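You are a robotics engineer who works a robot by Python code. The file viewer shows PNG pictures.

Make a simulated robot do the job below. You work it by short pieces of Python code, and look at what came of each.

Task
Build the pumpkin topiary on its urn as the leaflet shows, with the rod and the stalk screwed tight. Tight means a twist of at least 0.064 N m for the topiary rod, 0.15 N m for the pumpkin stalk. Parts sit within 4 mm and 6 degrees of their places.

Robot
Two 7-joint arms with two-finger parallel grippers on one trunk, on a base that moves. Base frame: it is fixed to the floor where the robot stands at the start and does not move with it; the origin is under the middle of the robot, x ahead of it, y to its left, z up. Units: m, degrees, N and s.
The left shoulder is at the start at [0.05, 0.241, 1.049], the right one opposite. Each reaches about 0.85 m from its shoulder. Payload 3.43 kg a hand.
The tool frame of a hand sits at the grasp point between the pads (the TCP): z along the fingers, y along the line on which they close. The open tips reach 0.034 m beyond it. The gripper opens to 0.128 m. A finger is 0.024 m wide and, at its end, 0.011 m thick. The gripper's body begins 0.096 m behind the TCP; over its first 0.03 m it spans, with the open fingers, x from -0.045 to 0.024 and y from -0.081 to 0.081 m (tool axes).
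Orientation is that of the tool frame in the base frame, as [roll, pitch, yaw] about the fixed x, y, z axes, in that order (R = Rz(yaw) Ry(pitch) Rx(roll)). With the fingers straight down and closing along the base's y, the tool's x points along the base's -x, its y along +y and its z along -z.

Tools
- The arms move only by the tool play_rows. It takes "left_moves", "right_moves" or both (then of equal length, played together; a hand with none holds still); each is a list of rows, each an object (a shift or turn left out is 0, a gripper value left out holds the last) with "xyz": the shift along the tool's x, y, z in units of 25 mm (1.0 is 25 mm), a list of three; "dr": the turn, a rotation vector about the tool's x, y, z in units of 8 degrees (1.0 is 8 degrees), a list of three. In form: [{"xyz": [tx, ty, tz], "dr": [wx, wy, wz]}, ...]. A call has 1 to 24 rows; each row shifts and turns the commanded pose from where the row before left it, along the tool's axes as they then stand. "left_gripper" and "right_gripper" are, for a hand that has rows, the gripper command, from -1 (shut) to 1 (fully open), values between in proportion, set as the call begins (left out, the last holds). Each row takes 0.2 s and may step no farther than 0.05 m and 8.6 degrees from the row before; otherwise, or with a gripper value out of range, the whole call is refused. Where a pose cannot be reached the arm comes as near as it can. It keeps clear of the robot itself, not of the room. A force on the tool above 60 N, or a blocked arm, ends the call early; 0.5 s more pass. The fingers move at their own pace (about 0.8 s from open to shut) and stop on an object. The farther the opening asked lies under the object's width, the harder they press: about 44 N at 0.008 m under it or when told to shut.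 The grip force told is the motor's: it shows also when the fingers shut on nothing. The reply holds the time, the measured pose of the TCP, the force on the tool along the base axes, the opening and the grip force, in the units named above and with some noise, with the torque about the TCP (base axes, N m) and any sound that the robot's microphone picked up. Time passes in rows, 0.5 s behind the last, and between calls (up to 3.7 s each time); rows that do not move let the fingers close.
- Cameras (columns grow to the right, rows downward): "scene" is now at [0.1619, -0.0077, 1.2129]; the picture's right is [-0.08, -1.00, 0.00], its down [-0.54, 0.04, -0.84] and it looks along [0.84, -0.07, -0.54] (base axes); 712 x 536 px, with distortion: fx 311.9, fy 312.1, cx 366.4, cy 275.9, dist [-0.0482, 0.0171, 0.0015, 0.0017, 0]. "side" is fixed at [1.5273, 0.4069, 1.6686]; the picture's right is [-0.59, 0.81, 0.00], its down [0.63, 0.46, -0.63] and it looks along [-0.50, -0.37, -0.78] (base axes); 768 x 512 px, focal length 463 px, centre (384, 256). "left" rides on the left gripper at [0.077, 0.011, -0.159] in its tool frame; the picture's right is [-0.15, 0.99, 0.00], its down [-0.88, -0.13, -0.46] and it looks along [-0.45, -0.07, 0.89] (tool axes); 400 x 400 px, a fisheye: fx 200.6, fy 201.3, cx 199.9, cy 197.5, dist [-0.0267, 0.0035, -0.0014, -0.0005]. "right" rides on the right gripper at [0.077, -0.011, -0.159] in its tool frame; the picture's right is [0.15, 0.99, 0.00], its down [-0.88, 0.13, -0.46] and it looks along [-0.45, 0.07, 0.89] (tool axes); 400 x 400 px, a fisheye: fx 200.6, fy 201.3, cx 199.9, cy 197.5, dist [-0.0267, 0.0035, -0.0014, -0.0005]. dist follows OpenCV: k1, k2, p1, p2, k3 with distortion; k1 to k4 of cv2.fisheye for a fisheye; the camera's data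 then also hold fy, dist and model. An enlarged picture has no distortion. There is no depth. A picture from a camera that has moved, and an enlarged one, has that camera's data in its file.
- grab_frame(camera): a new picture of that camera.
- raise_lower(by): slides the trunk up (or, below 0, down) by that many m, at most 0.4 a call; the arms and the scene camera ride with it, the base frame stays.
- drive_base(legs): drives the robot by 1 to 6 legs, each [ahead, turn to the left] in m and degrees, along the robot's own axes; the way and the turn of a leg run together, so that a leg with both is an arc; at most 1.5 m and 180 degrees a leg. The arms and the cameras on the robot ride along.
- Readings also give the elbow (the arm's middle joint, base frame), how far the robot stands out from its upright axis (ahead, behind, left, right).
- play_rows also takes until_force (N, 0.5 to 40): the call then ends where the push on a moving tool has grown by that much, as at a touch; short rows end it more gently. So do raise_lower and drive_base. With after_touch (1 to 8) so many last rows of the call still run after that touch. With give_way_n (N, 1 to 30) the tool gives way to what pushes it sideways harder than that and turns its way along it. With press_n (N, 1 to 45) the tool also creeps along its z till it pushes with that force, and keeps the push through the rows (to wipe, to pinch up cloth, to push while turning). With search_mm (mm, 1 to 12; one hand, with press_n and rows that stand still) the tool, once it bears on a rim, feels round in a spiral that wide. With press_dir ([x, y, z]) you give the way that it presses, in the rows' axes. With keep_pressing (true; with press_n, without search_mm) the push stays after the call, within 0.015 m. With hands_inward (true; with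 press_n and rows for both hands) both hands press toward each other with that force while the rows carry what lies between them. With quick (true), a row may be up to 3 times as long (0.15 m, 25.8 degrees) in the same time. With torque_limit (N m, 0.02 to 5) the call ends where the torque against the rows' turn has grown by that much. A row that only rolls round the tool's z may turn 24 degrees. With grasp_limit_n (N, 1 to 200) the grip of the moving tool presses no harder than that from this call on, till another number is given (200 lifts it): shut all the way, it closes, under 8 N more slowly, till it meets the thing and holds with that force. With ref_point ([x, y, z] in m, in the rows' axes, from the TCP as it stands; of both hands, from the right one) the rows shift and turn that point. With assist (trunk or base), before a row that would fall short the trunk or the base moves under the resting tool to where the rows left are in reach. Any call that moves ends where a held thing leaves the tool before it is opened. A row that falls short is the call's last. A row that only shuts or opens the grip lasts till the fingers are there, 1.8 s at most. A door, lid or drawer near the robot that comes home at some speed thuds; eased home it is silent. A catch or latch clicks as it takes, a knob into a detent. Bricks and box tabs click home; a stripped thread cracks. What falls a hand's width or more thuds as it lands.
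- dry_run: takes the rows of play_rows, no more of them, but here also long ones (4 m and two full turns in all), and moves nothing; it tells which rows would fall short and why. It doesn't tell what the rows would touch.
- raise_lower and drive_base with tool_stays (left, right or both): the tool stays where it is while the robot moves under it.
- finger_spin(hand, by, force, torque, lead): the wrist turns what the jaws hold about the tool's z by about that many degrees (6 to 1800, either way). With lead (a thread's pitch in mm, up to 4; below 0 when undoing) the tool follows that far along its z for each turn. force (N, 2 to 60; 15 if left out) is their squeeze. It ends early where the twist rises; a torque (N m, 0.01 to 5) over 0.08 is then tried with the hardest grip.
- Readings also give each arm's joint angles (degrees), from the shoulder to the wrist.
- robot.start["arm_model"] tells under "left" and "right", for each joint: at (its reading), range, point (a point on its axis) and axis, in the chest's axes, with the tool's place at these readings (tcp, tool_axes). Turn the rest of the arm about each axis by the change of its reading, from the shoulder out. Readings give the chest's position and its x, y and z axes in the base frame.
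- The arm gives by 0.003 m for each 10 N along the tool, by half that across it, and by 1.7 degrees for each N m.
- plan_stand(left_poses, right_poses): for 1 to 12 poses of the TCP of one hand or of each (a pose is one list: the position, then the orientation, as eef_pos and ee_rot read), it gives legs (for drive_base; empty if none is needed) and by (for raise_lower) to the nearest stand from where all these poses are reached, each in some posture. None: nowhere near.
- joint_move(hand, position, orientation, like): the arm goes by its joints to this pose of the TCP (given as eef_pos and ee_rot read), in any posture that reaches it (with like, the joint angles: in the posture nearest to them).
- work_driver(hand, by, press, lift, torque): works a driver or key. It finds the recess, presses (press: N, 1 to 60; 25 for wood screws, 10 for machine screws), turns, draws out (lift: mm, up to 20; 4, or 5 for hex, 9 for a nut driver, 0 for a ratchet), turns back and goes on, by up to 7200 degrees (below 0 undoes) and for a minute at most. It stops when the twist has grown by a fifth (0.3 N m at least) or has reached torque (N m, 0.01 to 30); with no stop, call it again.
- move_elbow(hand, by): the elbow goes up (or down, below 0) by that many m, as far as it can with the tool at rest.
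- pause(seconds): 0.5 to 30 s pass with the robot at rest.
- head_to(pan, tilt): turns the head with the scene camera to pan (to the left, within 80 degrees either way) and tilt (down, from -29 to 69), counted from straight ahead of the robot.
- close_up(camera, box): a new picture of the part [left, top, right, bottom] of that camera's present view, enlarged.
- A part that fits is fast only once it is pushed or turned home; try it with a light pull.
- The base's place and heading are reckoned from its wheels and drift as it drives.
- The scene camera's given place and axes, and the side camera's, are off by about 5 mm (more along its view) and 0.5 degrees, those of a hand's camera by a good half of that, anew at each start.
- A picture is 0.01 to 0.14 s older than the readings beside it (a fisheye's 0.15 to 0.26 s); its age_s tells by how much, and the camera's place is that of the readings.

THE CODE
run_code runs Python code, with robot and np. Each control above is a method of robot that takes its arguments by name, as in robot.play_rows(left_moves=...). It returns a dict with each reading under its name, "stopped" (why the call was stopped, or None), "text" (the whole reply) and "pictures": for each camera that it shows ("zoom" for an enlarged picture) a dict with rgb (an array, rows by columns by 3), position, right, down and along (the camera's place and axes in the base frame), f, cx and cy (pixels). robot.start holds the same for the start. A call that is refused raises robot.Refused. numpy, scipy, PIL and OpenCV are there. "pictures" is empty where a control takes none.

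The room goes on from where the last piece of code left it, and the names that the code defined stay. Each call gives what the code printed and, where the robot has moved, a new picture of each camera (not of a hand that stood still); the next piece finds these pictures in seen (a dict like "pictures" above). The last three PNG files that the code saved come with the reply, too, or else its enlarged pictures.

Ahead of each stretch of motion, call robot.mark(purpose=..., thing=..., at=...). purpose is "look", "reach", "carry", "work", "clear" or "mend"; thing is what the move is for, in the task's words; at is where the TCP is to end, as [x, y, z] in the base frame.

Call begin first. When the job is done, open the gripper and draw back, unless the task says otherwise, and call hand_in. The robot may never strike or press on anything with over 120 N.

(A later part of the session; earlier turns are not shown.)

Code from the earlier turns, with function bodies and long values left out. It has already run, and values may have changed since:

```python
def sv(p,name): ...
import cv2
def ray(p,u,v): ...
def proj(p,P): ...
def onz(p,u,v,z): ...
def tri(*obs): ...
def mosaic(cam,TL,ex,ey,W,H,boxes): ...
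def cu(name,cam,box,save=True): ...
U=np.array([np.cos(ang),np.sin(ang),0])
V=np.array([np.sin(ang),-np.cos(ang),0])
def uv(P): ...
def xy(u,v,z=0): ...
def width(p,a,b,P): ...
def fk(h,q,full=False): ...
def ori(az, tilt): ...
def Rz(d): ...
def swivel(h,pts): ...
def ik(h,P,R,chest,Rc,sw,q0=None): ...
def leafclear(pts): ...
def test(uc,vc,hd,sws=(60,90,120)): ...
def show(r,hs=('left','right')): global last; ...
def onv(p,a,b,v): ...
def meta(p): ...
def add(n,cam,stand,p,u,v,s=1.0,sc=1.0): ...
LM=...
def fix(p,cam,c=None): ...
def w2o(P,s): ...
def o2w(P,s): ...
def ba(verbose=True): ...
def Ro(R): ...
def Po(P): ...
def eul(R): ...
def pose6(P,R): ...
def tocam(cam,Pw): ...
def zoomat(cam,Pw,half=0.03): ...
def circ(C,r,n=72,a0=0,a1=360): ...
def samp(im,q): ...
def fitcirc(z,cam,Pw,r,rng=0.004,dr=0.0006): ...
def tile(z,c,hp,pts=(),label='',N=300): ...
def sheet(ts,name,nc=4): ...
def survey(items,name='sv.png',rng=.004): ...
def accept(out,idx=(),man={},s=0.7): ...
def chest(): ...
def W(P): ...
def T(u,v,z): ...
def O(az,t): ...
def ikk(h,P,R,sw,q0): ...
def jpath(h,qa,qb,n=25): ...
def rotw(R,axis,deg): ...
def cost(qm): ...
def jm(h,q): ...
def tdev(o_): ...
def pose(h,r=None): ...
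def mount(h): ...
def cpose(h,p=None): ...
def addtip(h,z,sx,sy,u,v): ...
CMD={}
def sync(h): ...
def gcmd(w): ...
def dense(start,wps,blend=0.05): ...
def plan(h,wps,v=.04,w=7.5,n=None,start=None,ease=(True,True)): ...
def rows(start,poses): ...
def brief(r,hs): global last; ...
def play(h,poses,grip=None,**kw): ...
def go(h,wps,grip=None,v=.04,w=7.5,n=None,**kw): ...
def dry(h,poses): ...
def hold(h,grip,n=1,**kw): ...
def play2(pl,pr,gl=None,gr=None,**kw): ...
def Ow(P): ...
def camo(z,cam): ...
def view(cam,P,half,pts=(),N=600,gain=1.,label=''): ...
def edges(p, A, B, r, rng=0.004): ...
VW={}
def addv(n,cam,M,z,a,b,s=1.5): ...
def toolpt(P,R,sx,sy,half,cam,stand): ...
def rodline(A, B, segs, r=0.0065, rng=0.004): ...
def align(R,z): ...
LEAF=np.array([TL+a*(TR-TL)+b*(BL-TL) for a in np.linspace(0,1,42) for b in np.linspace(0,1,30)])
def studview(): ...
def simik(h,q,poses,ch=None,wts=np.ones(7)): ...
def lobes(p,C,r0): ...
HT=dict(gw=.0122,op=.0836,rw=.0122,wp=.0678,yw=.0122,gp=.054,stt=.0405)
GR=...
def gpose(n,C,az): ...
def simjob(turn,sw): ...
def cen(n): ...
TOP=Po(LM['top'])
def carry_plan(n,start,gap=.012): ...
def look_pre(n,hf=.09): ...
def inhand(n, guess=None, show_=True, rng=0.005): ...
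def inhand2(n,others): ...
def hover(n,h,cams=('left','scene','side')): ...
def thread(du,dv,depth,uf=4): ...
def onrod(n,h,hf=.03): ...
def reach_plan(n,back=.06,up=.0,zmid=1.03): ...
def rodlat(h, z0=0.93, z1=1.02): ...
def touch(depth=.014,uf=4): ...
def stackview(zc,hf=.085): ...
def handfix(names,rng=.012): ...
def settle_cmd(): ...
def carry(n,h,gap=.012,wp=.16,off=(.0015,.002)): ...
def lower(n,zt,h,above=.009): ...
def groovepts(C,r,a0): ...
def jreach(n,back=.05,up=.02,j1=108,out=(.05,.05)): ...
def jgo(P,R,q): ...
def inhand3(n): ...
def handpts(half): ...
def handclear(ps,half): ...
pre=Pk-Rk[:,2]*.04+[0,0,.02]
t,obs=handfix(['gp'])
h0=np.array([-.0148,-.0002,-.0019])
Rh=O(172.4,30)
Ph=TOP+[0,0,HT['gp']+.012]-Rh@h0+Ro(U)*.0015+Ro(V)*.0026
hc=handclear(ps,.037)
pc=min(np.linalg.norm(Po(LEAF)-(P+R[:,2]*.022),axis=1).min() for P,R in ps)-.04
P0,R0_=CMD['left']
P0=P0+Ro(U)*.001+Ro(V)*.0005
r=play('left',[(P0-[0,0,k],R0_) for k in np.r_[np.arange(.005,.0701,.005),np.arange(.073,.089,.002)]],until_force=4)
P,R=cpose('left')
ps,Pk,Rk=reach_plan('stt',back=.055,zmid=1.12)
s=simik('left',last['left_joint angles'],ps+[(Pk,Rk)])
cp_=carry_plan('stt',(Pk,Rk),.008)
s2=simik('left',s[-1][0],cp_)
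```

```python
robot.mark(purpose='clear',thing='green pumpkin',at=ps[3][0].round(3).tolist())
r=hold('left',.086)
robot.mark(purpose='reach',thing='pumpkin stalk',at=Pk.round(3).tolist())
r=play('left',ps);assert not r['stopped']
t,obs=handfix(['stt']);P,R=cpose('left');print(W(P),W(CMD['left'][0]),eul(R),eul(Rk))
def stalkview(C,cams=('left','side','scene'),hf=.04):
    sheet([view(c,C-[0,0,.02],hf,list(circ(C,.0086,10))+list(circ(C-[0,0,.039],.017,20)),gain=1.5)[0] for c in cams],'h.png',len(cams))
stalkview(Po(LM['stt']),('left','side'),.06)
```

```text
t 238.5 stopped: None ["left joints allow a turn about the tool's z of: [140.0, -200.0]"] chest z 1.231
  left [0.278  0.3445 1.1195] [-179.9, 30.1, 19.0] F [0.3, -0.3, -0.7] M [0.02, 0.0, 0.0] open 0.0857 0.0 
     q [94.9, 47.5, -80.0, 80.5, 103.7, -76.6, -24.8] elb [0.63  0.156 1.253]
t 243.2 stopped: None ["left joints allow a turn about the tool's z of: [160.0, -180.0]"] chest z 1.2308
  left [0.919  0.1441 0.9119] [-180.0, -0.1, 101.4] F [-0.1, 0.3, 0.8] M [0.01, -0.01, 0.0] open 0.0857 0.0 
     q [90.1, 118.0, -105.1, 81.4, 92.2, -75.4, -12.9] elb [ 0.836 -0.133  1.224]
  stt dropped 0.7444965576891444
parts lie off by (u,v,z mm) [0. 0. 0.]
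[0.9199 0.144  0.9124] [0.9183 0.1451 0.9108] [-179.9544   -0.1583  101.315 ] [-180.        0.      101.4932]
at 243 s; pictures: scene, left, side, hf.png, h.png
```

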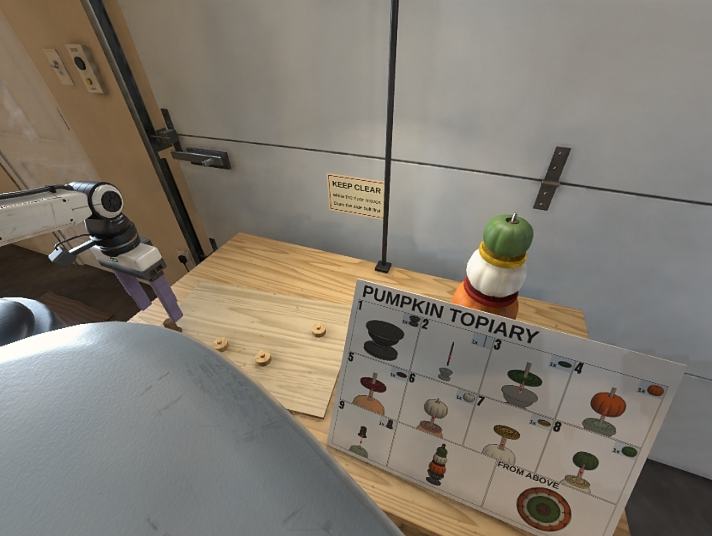

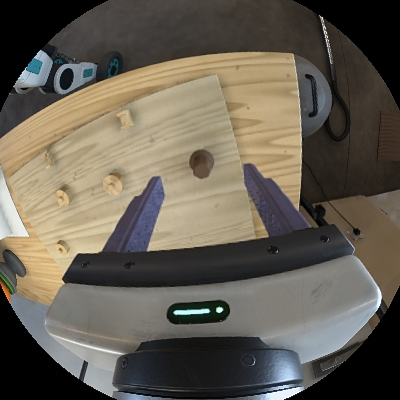

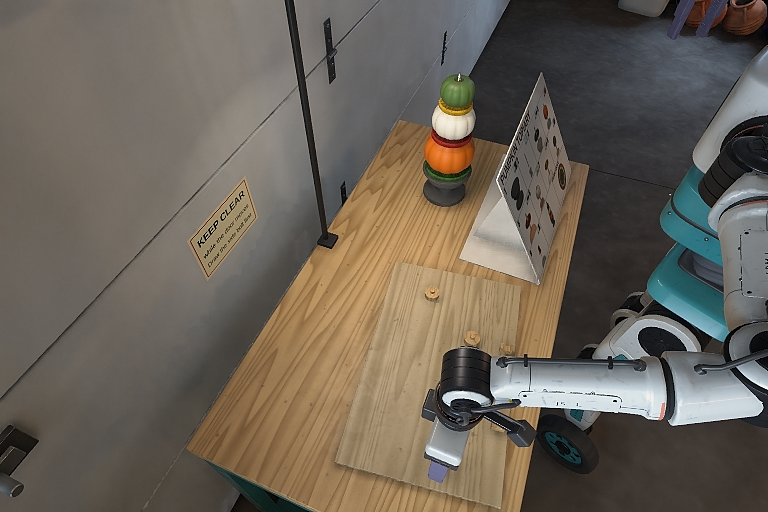

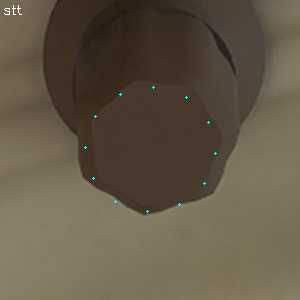

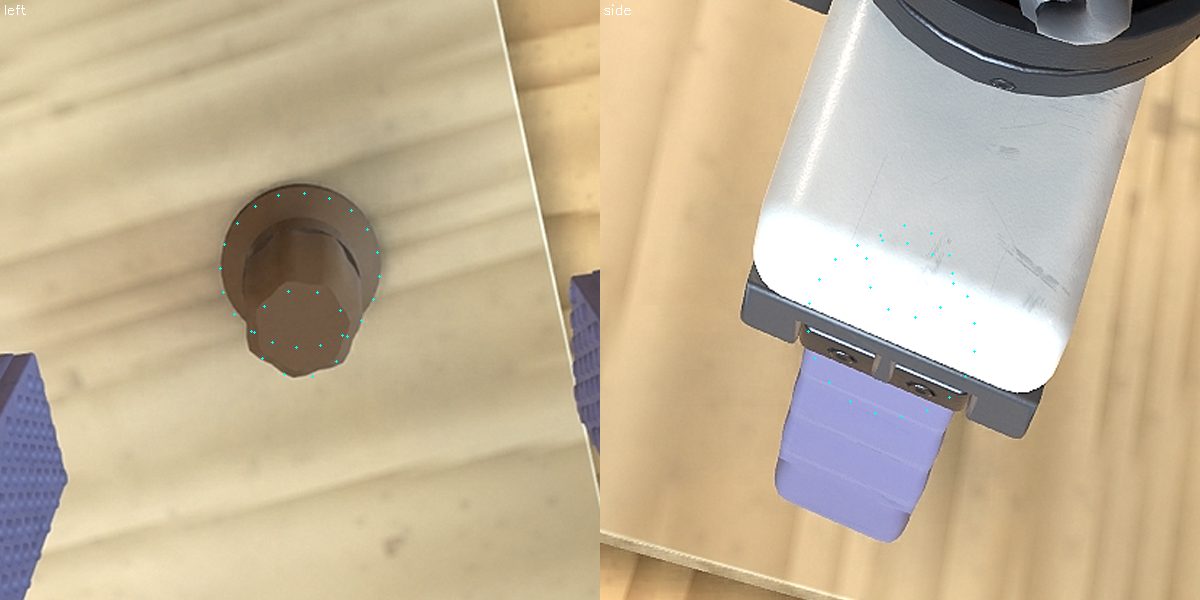

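```python
settle_cmd();CMD['left']=(CMD['left'][0],cpose('left')[1])
r=go('left',[(Pk,Rk)],grip=.04,v=.013)
P,R=cpose('left');print(W(P),W(Pk))
base=LM['stt']-[0,0,.039]
z=zoomat('left',base,.04);C,rr,s=fitcirc(z,'left',base-[0,0,.0007],.017,.003);print('flange in hand',R.T@(C-P)*1e3,rr,s)
fin=[P+R@[x,y*.02,zz] for x in(-.012,0,.012) for y in(-1,1) for zz in(.034,.006)]
sheet([view('left',C+[0,0,.02],.035,fin+list(circ(C,rr,20))+list(circ(C+[0,0,.039],.0086,10)),gain=1.5,N=800)[0]],'h.png',1)
```

```text
t 244.8 stopped: None ["left joints allow a turn about the tool's z of: [150.0, -180.0]"] chest z 1.2308
  left [0.917  0.1438 0.8549] [179.9, 0.0, 101.6] F [0.5, 0.2, 0.3] M [-0.01, 0.01, 0.01] open 0.0403 0.0 
     q [92.0, 114.4, -117.3, 77.6, 94.9, -64.9, -13.3] elb [ 0.837 -0.118  1.216]
[0.9199 0.1432 0.8551] [0.9183 0.1451 0.8558]
flange in hand [ 1.623  -0.9525 44.2237] 0.016942828156112078 0.8359819930853597
at 245 s; pictures: scene, left, side, h.png
```

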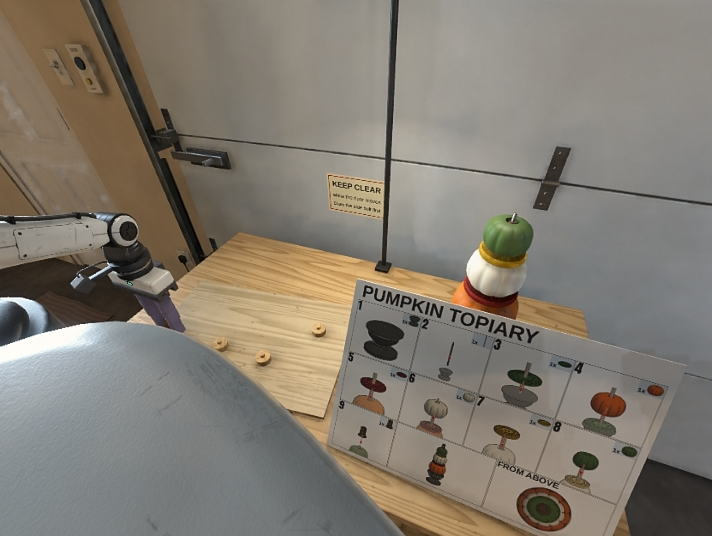

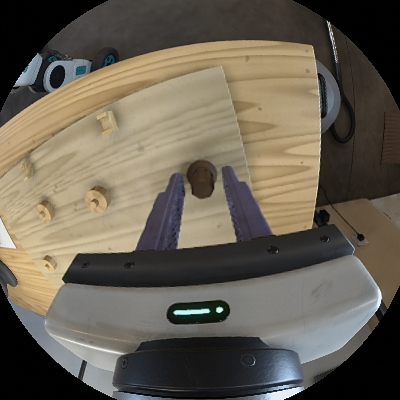

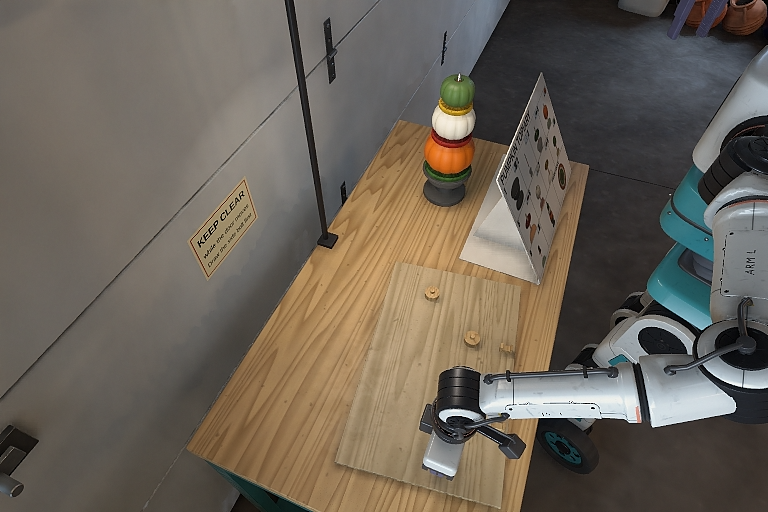

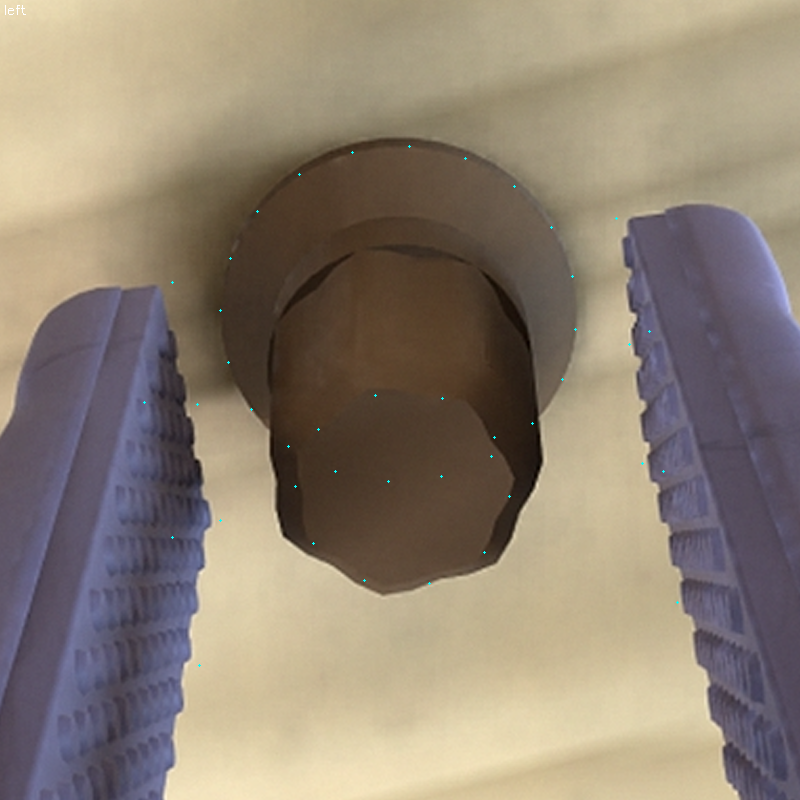

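```python
r=play('left',[(CMD['left'][0]+Rk@[.0008,-.0009,0],Rk)],grip=0,grasp_limit_n=25)
P,R=cpose('left');z=zoomat('left',base,.04);C,rr,s=fitcirc(z,'left',base-[0,0,.0007],.017,.003);hs=R.T@(C-P);print('flange in hand',hs*1e3,rr,s)
assert .017<r['left_opening']<.026 and abs(hs[0])<.0025
sheet([view('left',C+[0,0,.02],.035,list(circ(C,rr,20))+list(circ(C+[0,0,.039],.0086,10)),gain=1.5,N=600)[0]],'g.png',1)
Rh=O(108,0);Ph=TOP+[0,0,.002+.009]-Rh@hs+Ro(U)*.0015+Ro(V)*.003;P0=CMD['left'][0]
ps=plan('left',[(P0+[0,0,.09],Rk,.045),(Ph+Ro(U)*.17-Ro(V)*.01+[0,0,.008],Rh,.1),(Ph,Rh)],v=.04,w=7.8)
ps=ps[:-1]+[(ps[-2][0]*.25+Ph*.75,Rh),(Ph,Rh)]
s=simik('left',last['left_joint angles'],ps);hc=handclear(ps,.012);print(len(ps),s[-1][0].round(),hc,dry('left',ps));assert hc>.04
robot.mark(purpose='carry',thing='pumpkin stalk',at=(Ph-[0,0,.02]).round(3).tolist())
r=play('left',ps)
def stalkhover():
    P,R=cpose('left');g=P+R@hs;print('flange-top by hand pose',((W(g)-W(TOP))*1e3).round(1),eul(R).round(2));ts=[]
    for c in('left','scene','side'):
        z=zoomat(c,Ow(g),.03);C,rr,s=fitcirc(z,c,Ow(g),.017,.004,.0002);C=Po(C) if c=='side' else C;print(' ',c,((W(C)-W(TOP))*1e3).round(1),round(s,2))
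        ts.append(view(c,g,.035,list(circ(C,rr,20))+[TOP+[0,0,k] for k in(-.015,0,.02,.04)],gain=1.6)[0])
    sheet(ts,'h.png',3)
stalkhover()
```

```text
t 246.0 stopped: None ["left joints allow a turn about the tool's z of: [160.0, -180.0]"] chest z 1.2308
  left [0.9188 0.1458 0.8551] [179.9, 0.1, 101.6] F [-0.4, 0.3, 0.0] M [0.04, -0.01, 0.0] open 0.0266 20.0 
     q [92.0, 114.6, -117.4, 77.8, 94.8, -64.7, -13.2] elb [ 0.837 -0.118  1.216]
flange in hand [ 0.2811 -0.0043 43.5904] 0.01692760230152558 0.8184496330641303
Traceback (most recent call last):
  File "code80", line 3, in <module>
    assert .017<r['left_opening']<.026 and abs(hs[0])<.0025
           ^^^^^^^^^^^^^^^^^^^^^^^^^^^^^^^^^^^^^^^^^^^^^^^^
AssertionError
at 246 s; pictures: scene, left, side, 787_zoom.png
```

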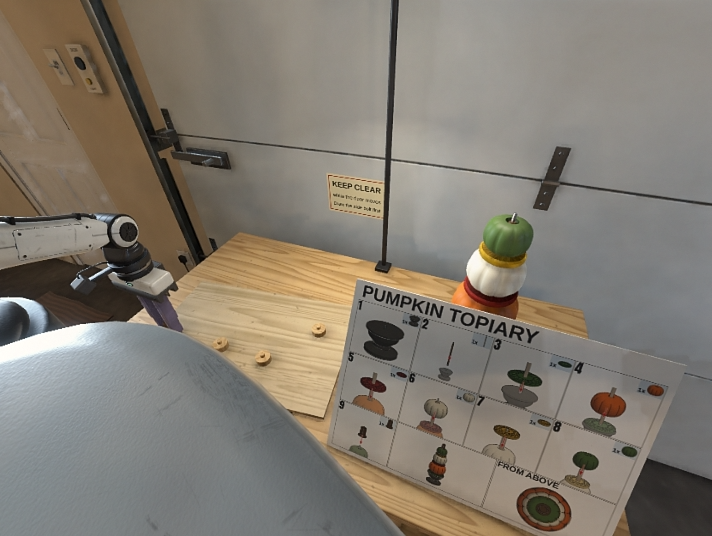

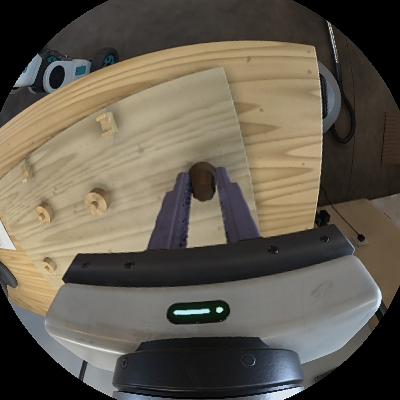

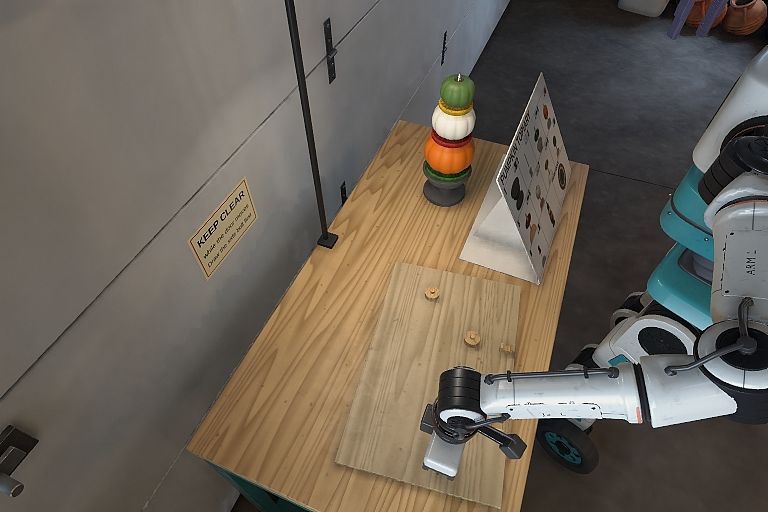

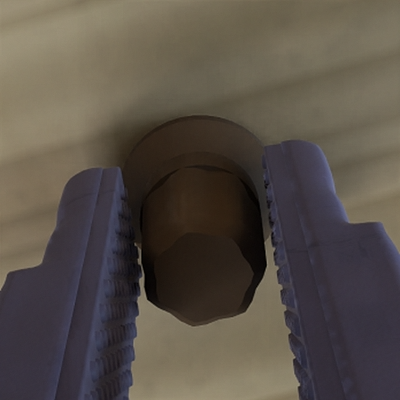

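```python
r=robot.pause(seconds=.5);brief(r,['left'])
P,R=cpose('left');hw=r['left_opening']/2
fin=[P+R@[x,y*hw,zz] for x in(-.012,0,.012) for y in(-1,1) for zz in(.034,.006)]
sheet([view('left',C+[0,0,.02],.03,fin,gain=2,N=800)[0],view('scene',C+[0,0,.03],.04,fin,gain=1.6,N=800)[0]],'h.png',2)
```

```text
t 246.5 stopped: None [] chest z 1.2308
  left [0.9188 0.1457 0.855 ] [179.9, 0.1, 101.6] F [0.2, 0.1, 0.5] M [0.0, 0.02, 0.03] open 0.0265 21.5 
     q [92.0, 114.6, -117.4, 77.8, 94.9, -64.7, -13.2] elb [ 0.837 -0.118  1.216]
at 246 s; pictures: scene, side, h.png
```

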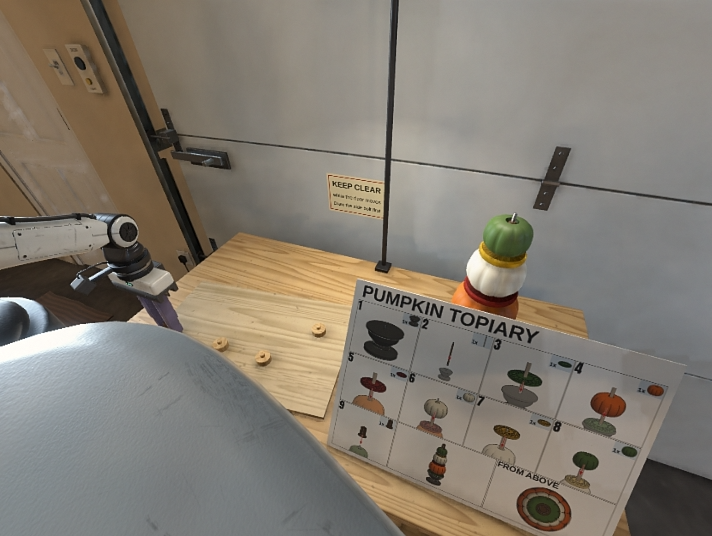

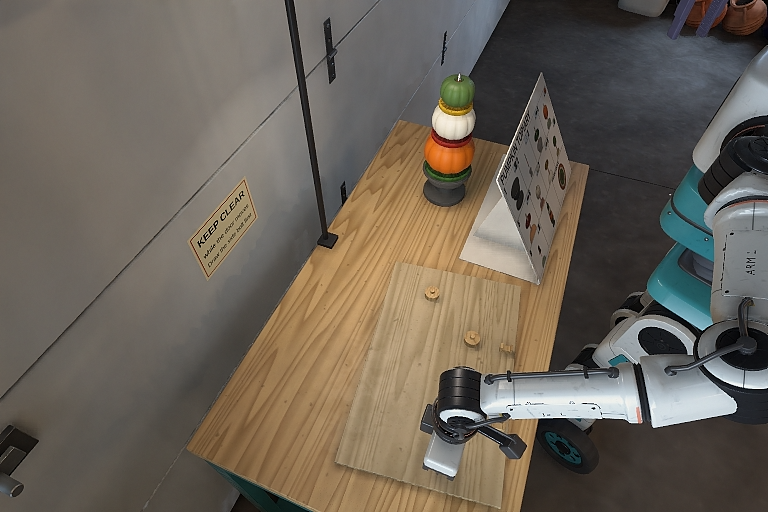

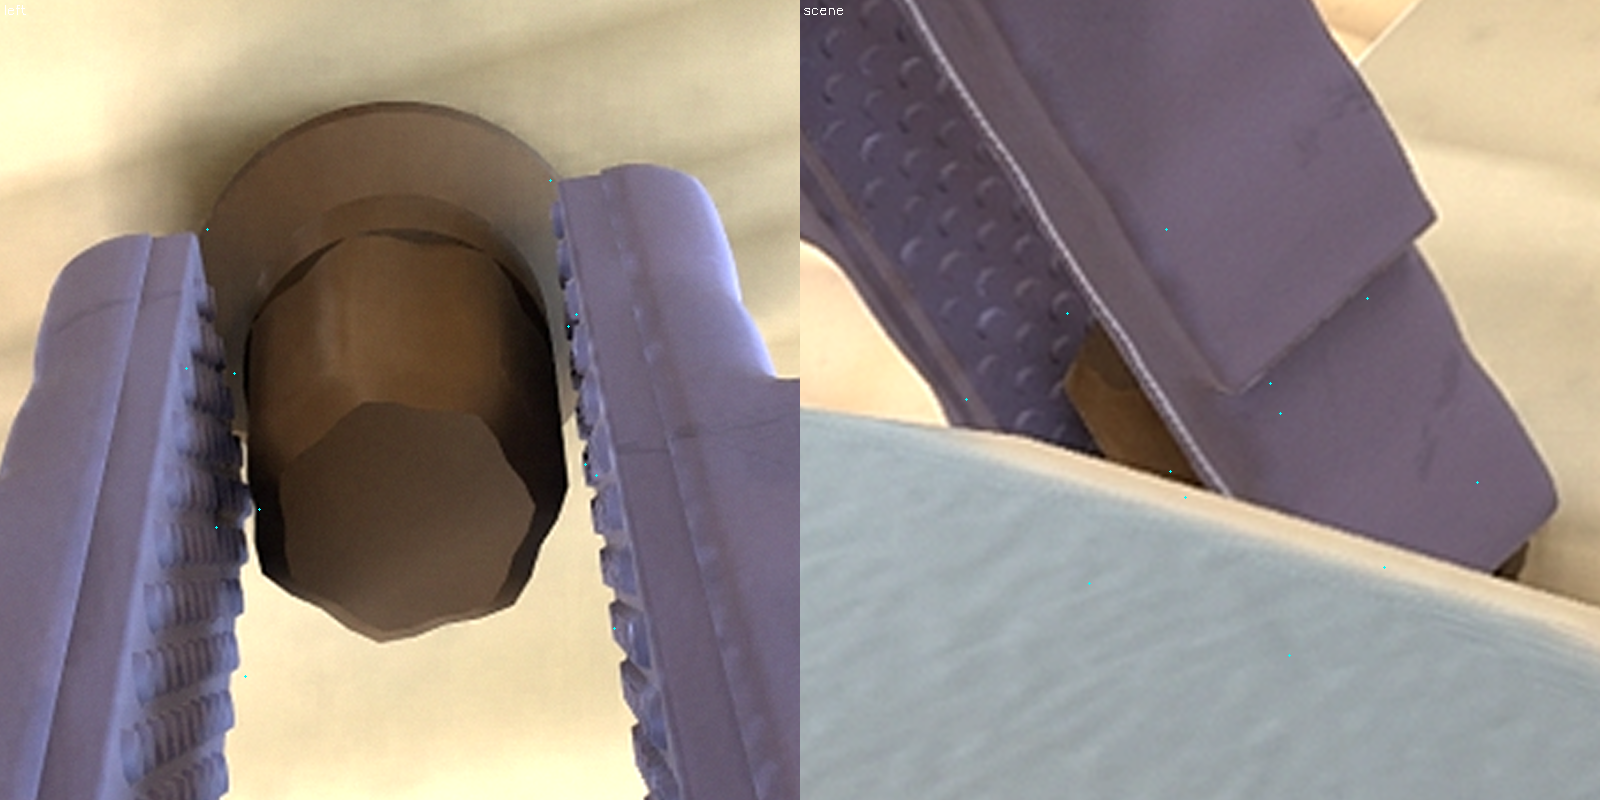

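```python
Rh=O(108,0);Ph=TOP+[0,0,.002+.009]-Rh@hs+Ro(U)*.0015+Ro(V)*.003;P0=CMD['left'][0]
robot.mark(purpose='carry',thing='pumpkin stalk',at=(Ph-[0,0,.02]).round(3).tolist())
za=cu('ga','left',[165,150,240,215],False)
r=go('left',[(P0+[0,0,.025],Rk)],v=.015)
zb=cu('gb','left',[165,150,240,215],False)
sheet([np.clip(cv2.resize(np.asarray(z['rgb']),(700,700))*1.8,0,255).astype(np.uint8) for z in(za,zb)],'h.png',2)
```

```text
t 247.7 stopped: None ["left joints allow a turn about the tool's z of: [160.0, -180.0]"] chest z 1.2308
  left [0.9175 0.1439 0.8798] [179.9, 0.1, 101.6] F [-0.2, -0.5, -0.5] M [-0.03, -0.01, 0.05] open 0.0265 21.8 
     q [90.0, 116.3, -111.4, 80.0, 93.8, -68.9, -12.6] elb [ 0.839 -0.124  1.221]
at 248 s; pictures: scene, left, side, h.png
```

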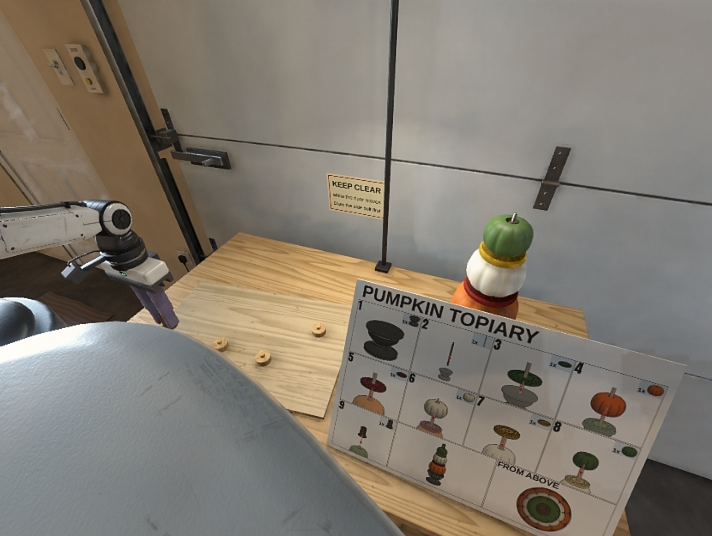

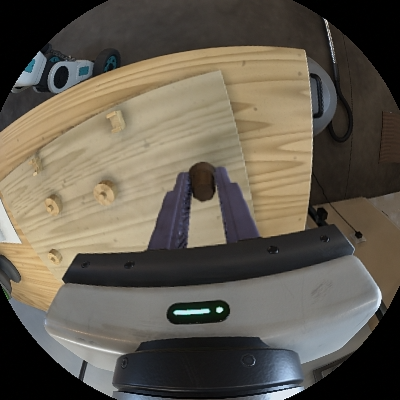

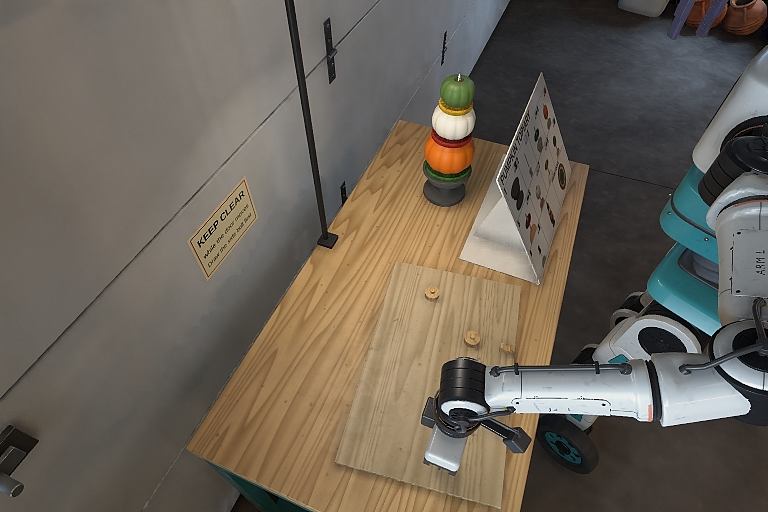

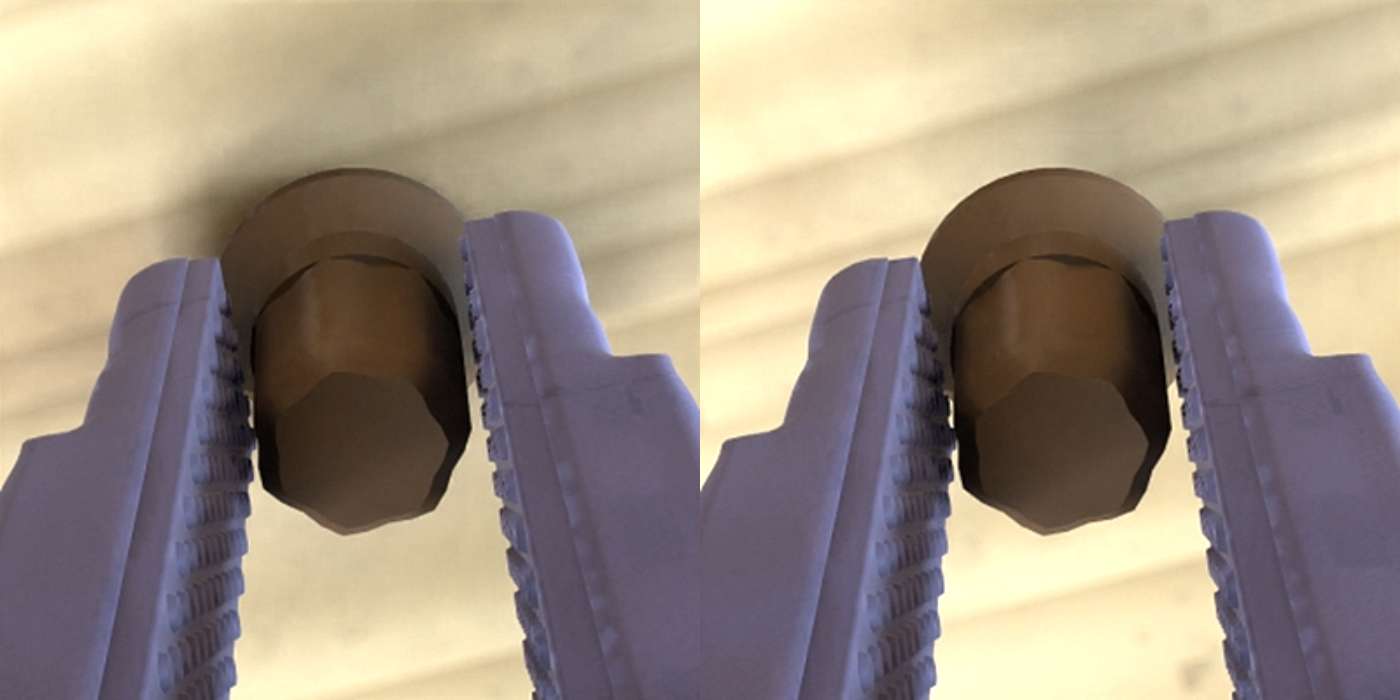

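```python
ps=plan('left',[(P0+[0,0,.07],Rk,.03),(Ph+Ro(U)*.17-Ro(V)*.01+[0,0,.008],Rh,.1),(Ph,Rh)],v=.036,w=7.8)
ps=ps[:-1]+[(ps[-2][0]*.25+Ph*.75,Rh),(Ph,Rh)]
s=simik('left',last['left_joint angles'],ps);hc=handclear(ps,.014);print(len(ps),s[-1][0].round(),hc,dry('left',ps));assert hc>.04
if len(ps)>24:
    ps=plan('left',[(P0+[0,0,.07],Rk,.03),(Ph+Ro(U)*.17-Ro(V)*.01+[0,0,.008],Rh,.1),(Ph,Rh)],v=.04,w=7.8);ps=ps[:-1]+[(ps[-2][0]*.25+Ph*.75,Rh),(Ph,Rh)]
r=play('left',ps)
def stalkhover():
    P,R=cpose('left');g=P+R@hs;print('flange-top by hand pose',((W(g)-W(TOP))*1e3).round(1),eul(R).round(2));ts=[]
    for c in('left','scene','side'):
        z=zoomat(c,Ow(g),.03);C,rr,s=fitcirc(z,c,Ow(g),.017,.004,.0002);C=Po(C) if c=='side' else C;print(' ',c,((W(C)-W(TOP))*1e3).round(1),round(s,2))
        t,M,p,z=view(c,g,.035,list(circ(C,rr,20))+[TOP+[0,0,k] for k in(-.015,0,.02,.04)],gain=1.6);ts.append(t);VW[c]=(M,p)
    sheet(ts,'h.png',3)
stalkhover()
```

```text
25 [ 108.   16.  -83.   41.   93. -111.   33.] 0.0976758313689242 every row is in reach
t 252.7 stopped: None ["left joints allow a turn about the tool's z of: [200.0, -140.0]"] chest z 1.231
  left [0.2654 0.3483 1.1957] [179.7, -0.2, 83.8] F [0.0, -0.4, -0.1] M [-0.01, -0.01, 0.0] open 0.0265 21.6 
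     q [111.6, 16.2, -93.5, 41.1, 101.8, -107.5, 32.6] elb [0.473 0.152 1.339]
flange-top by hand pose [2.3 4.1 7. ] [179.62  -0.14  83.8 ]
  left [1.8 4.2 7. ] 0.84
  scene [-0.2  2.6  7. ] 1.32
  side [-1.5  3.2  7. ] 1.18
at 253 s; pictures: scene, left, side, h.png
```

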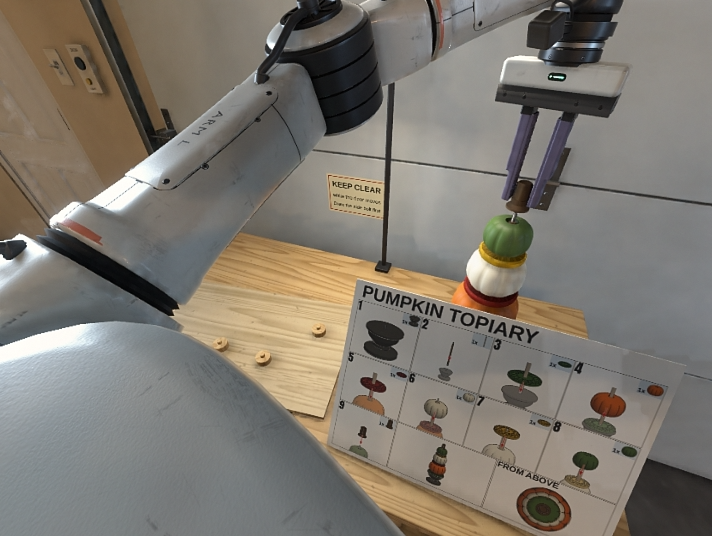

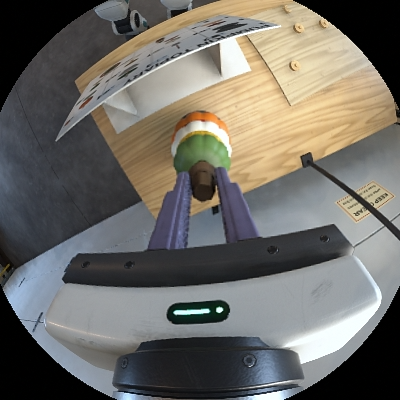

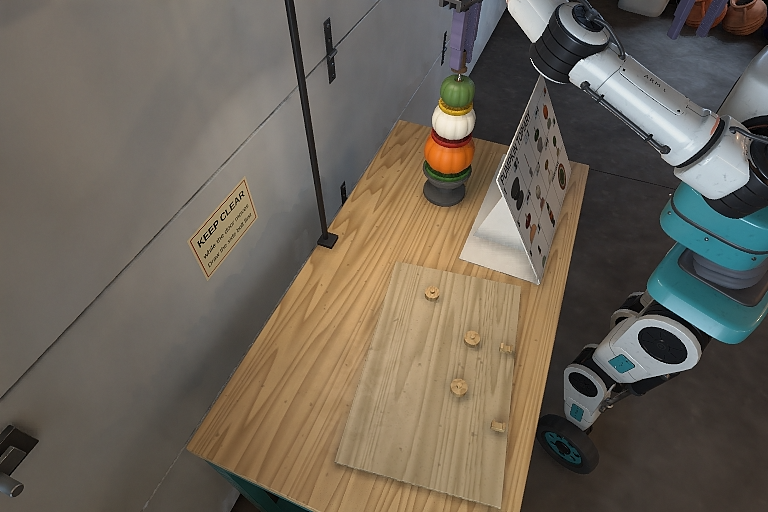

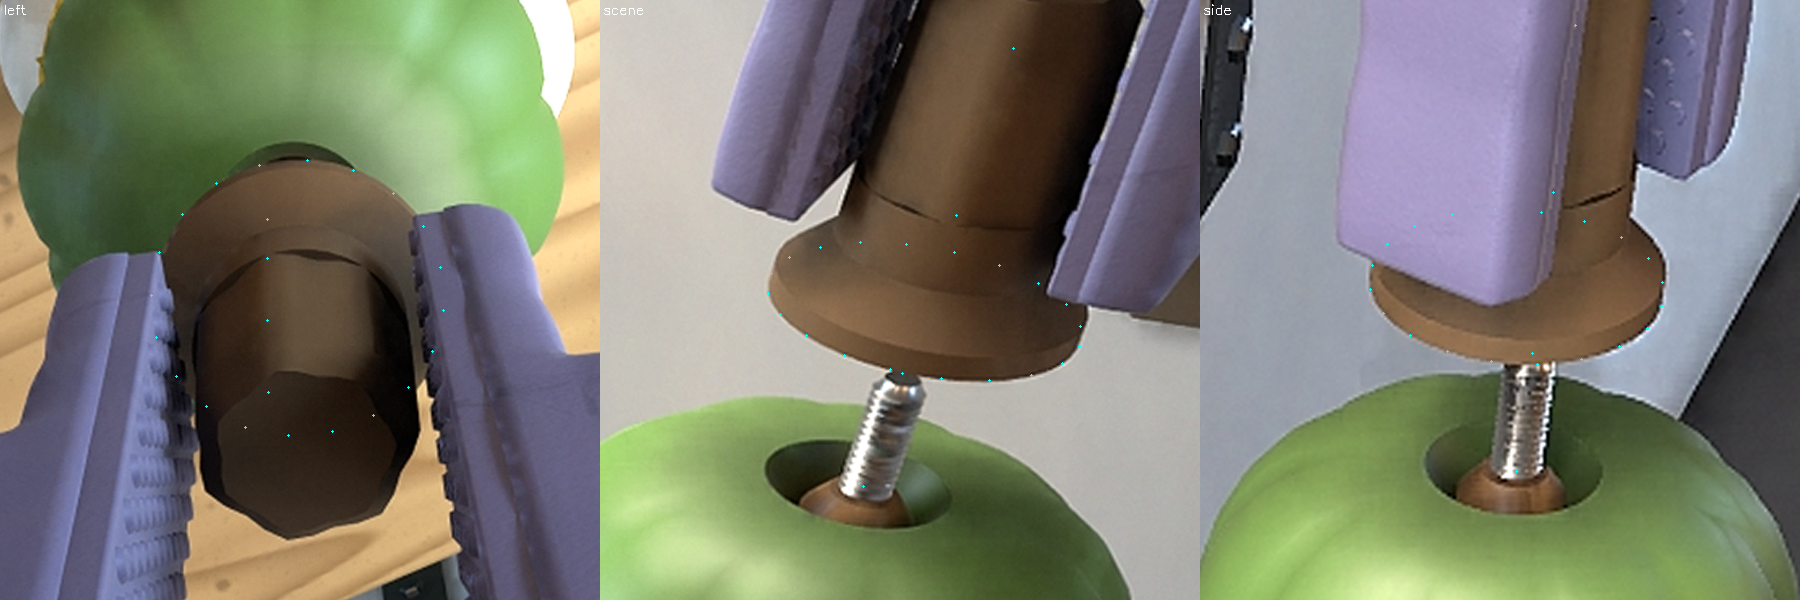

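```python
sync('left');P0=CMD['left'][0]+CMD['left'][1]@hs-Rh@hs+Ro(U)*.0004-Ro(V)*.0028
robot.mark(purpose='work',thing='pumpkin stalk',at=(P0-[0,0,.019]).round(3).tolist())
r=play('left',[(P0-[0,0,k],Rh) for k in(.001,.003,.005,.007,.009,.011,.013,.015,.017,.019,.021,.023,.025)],until_force=3)
stalkhover()
```

```text
t 255.5 stopped: stopped in row 12 (left hand): the force on the tool changed by as much as was asked; the commanded pose now lies on the row's line, as far along as the tool got ["left joints allow a turn about the tool's z of: [200.0, -140.0]", "stopped in row 12 (left hand): the force on the tool changed by as much as was asked; the commanded pose now lies on the row's line, as far along as the tool got"] chest z 1.231
  left [0.2644 0.3451 1.1801] [-180.0, 0.2, 83.2] F [0.0, 0.2, -0.3] M [0.01, -0.04, 0.01] open 0.0259 25.6 
     q [110.0, 19.1, -92.9, 47.0, 101.4, -105.3, 35.0] elb [0.486 0.158 1.334]
flange-top by hand pose [ 1.4 -0.6 -9.9] [-179.89    0.24   83.24]
  left [ 2.2 -0.8 -9.9] 0.77
  scene [ 0.  -2.2 -9.9] 0.92
  side [ 0.9  0.2 -9.9] 0.91
at 255 s; pictures: scene, left, side, h.png
```

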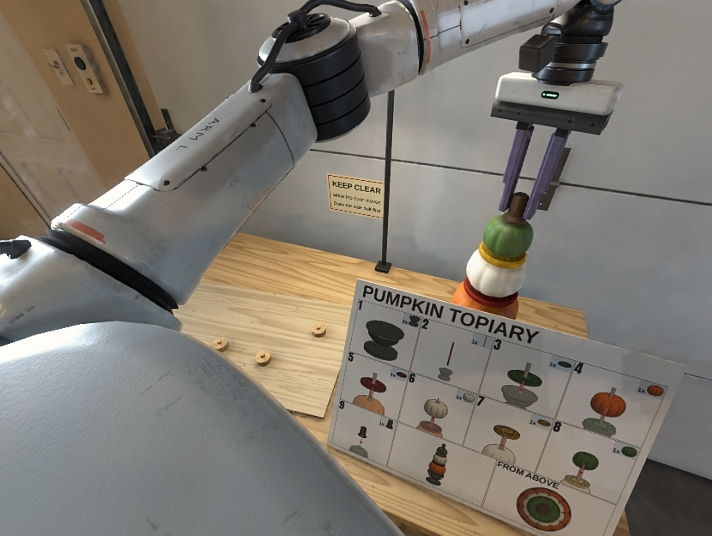

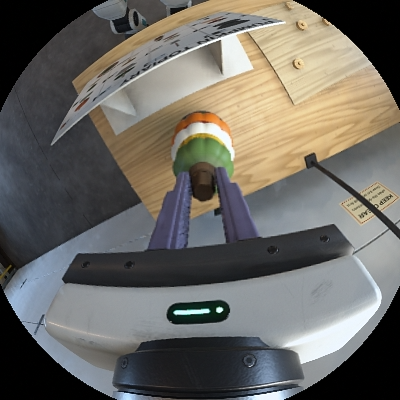

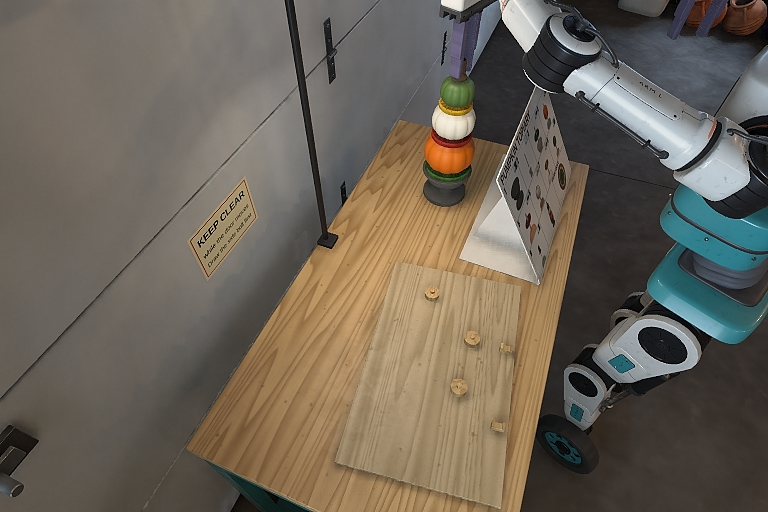

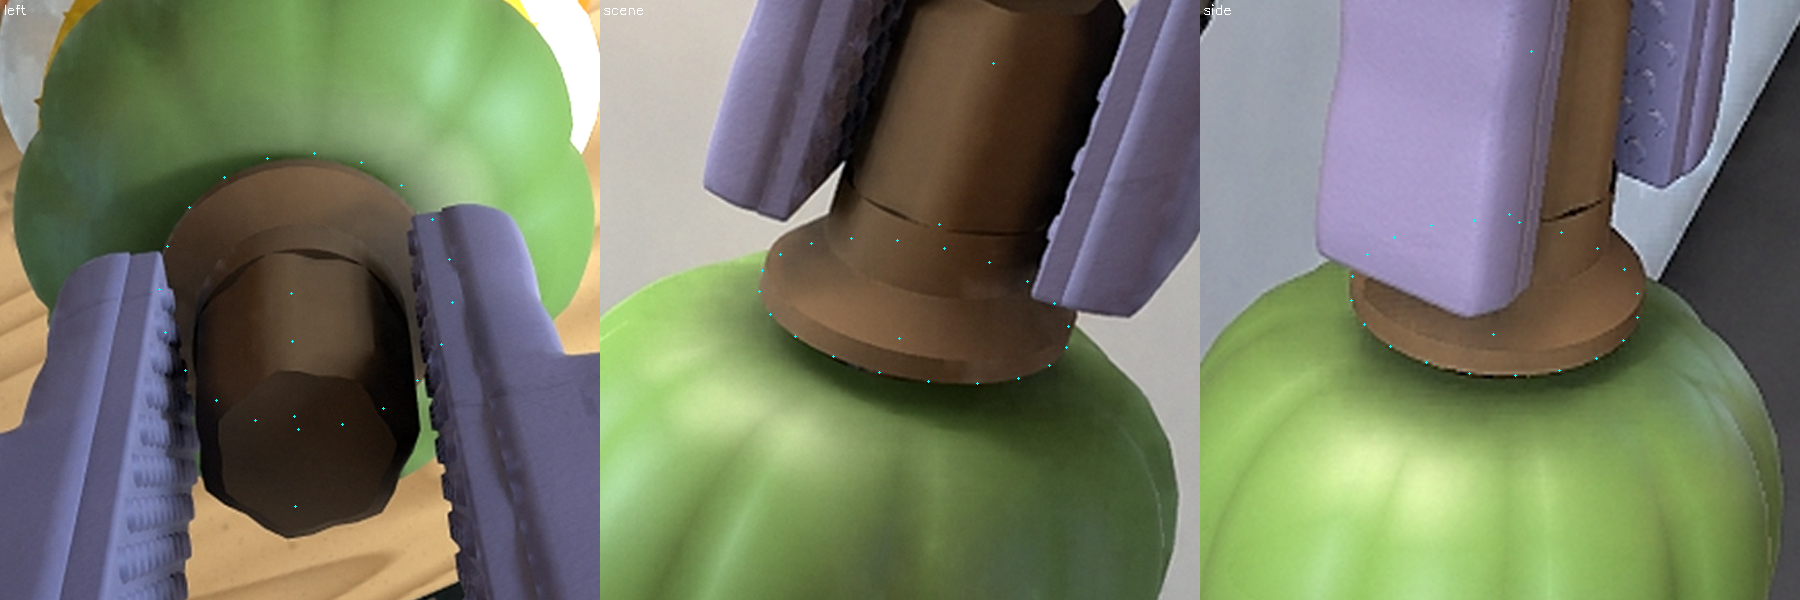

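```python
ZB=view('side',TOP-[0,0,.15],.19)[0]
robot.mark(purpose='work',thing='pumpkin stalk',at=(np.array(last['left_eef_pos'])-[0,0,.004]).round(3).tolist())
r=robot.finger_spin(hand='left',by=1750,force=15,torque=0.21,lead=1.0);brief(r,['left'])
stalkhover();sheet([ZB,view('side',TOP-[0,0,.15],.19)[0]],'g.png',2)
```

```text
t 318.3 stopped: None ['fingers rolled: 1442.0', 'strokes: 10'] chest z 1.2285
  left [0.2647 0.3452 1.1776] [-179.7, 0.7, -124.4] F [0.3, 0.4, 0.6] M [-0.01, -0.01, -0.02] open 0.0413 0.0 
     q [104.8, 17.9, -79.9, 45.6, 89.9, -111.0, -172.7] elb [0.471 0.162 1.308]
flange-top by hand pose [  1.2   1.5 -12.5] [-179.8     0.7  -124.34]
  left [ -0.2   2.9 -12.5] 0.87
  scene [ -0.7   1.3 -12.5] 0.77
  side [ -2.4   0.6 -12.5] 0.83
at 318 s; pictures: scene, left, side, h.png, g.png
```

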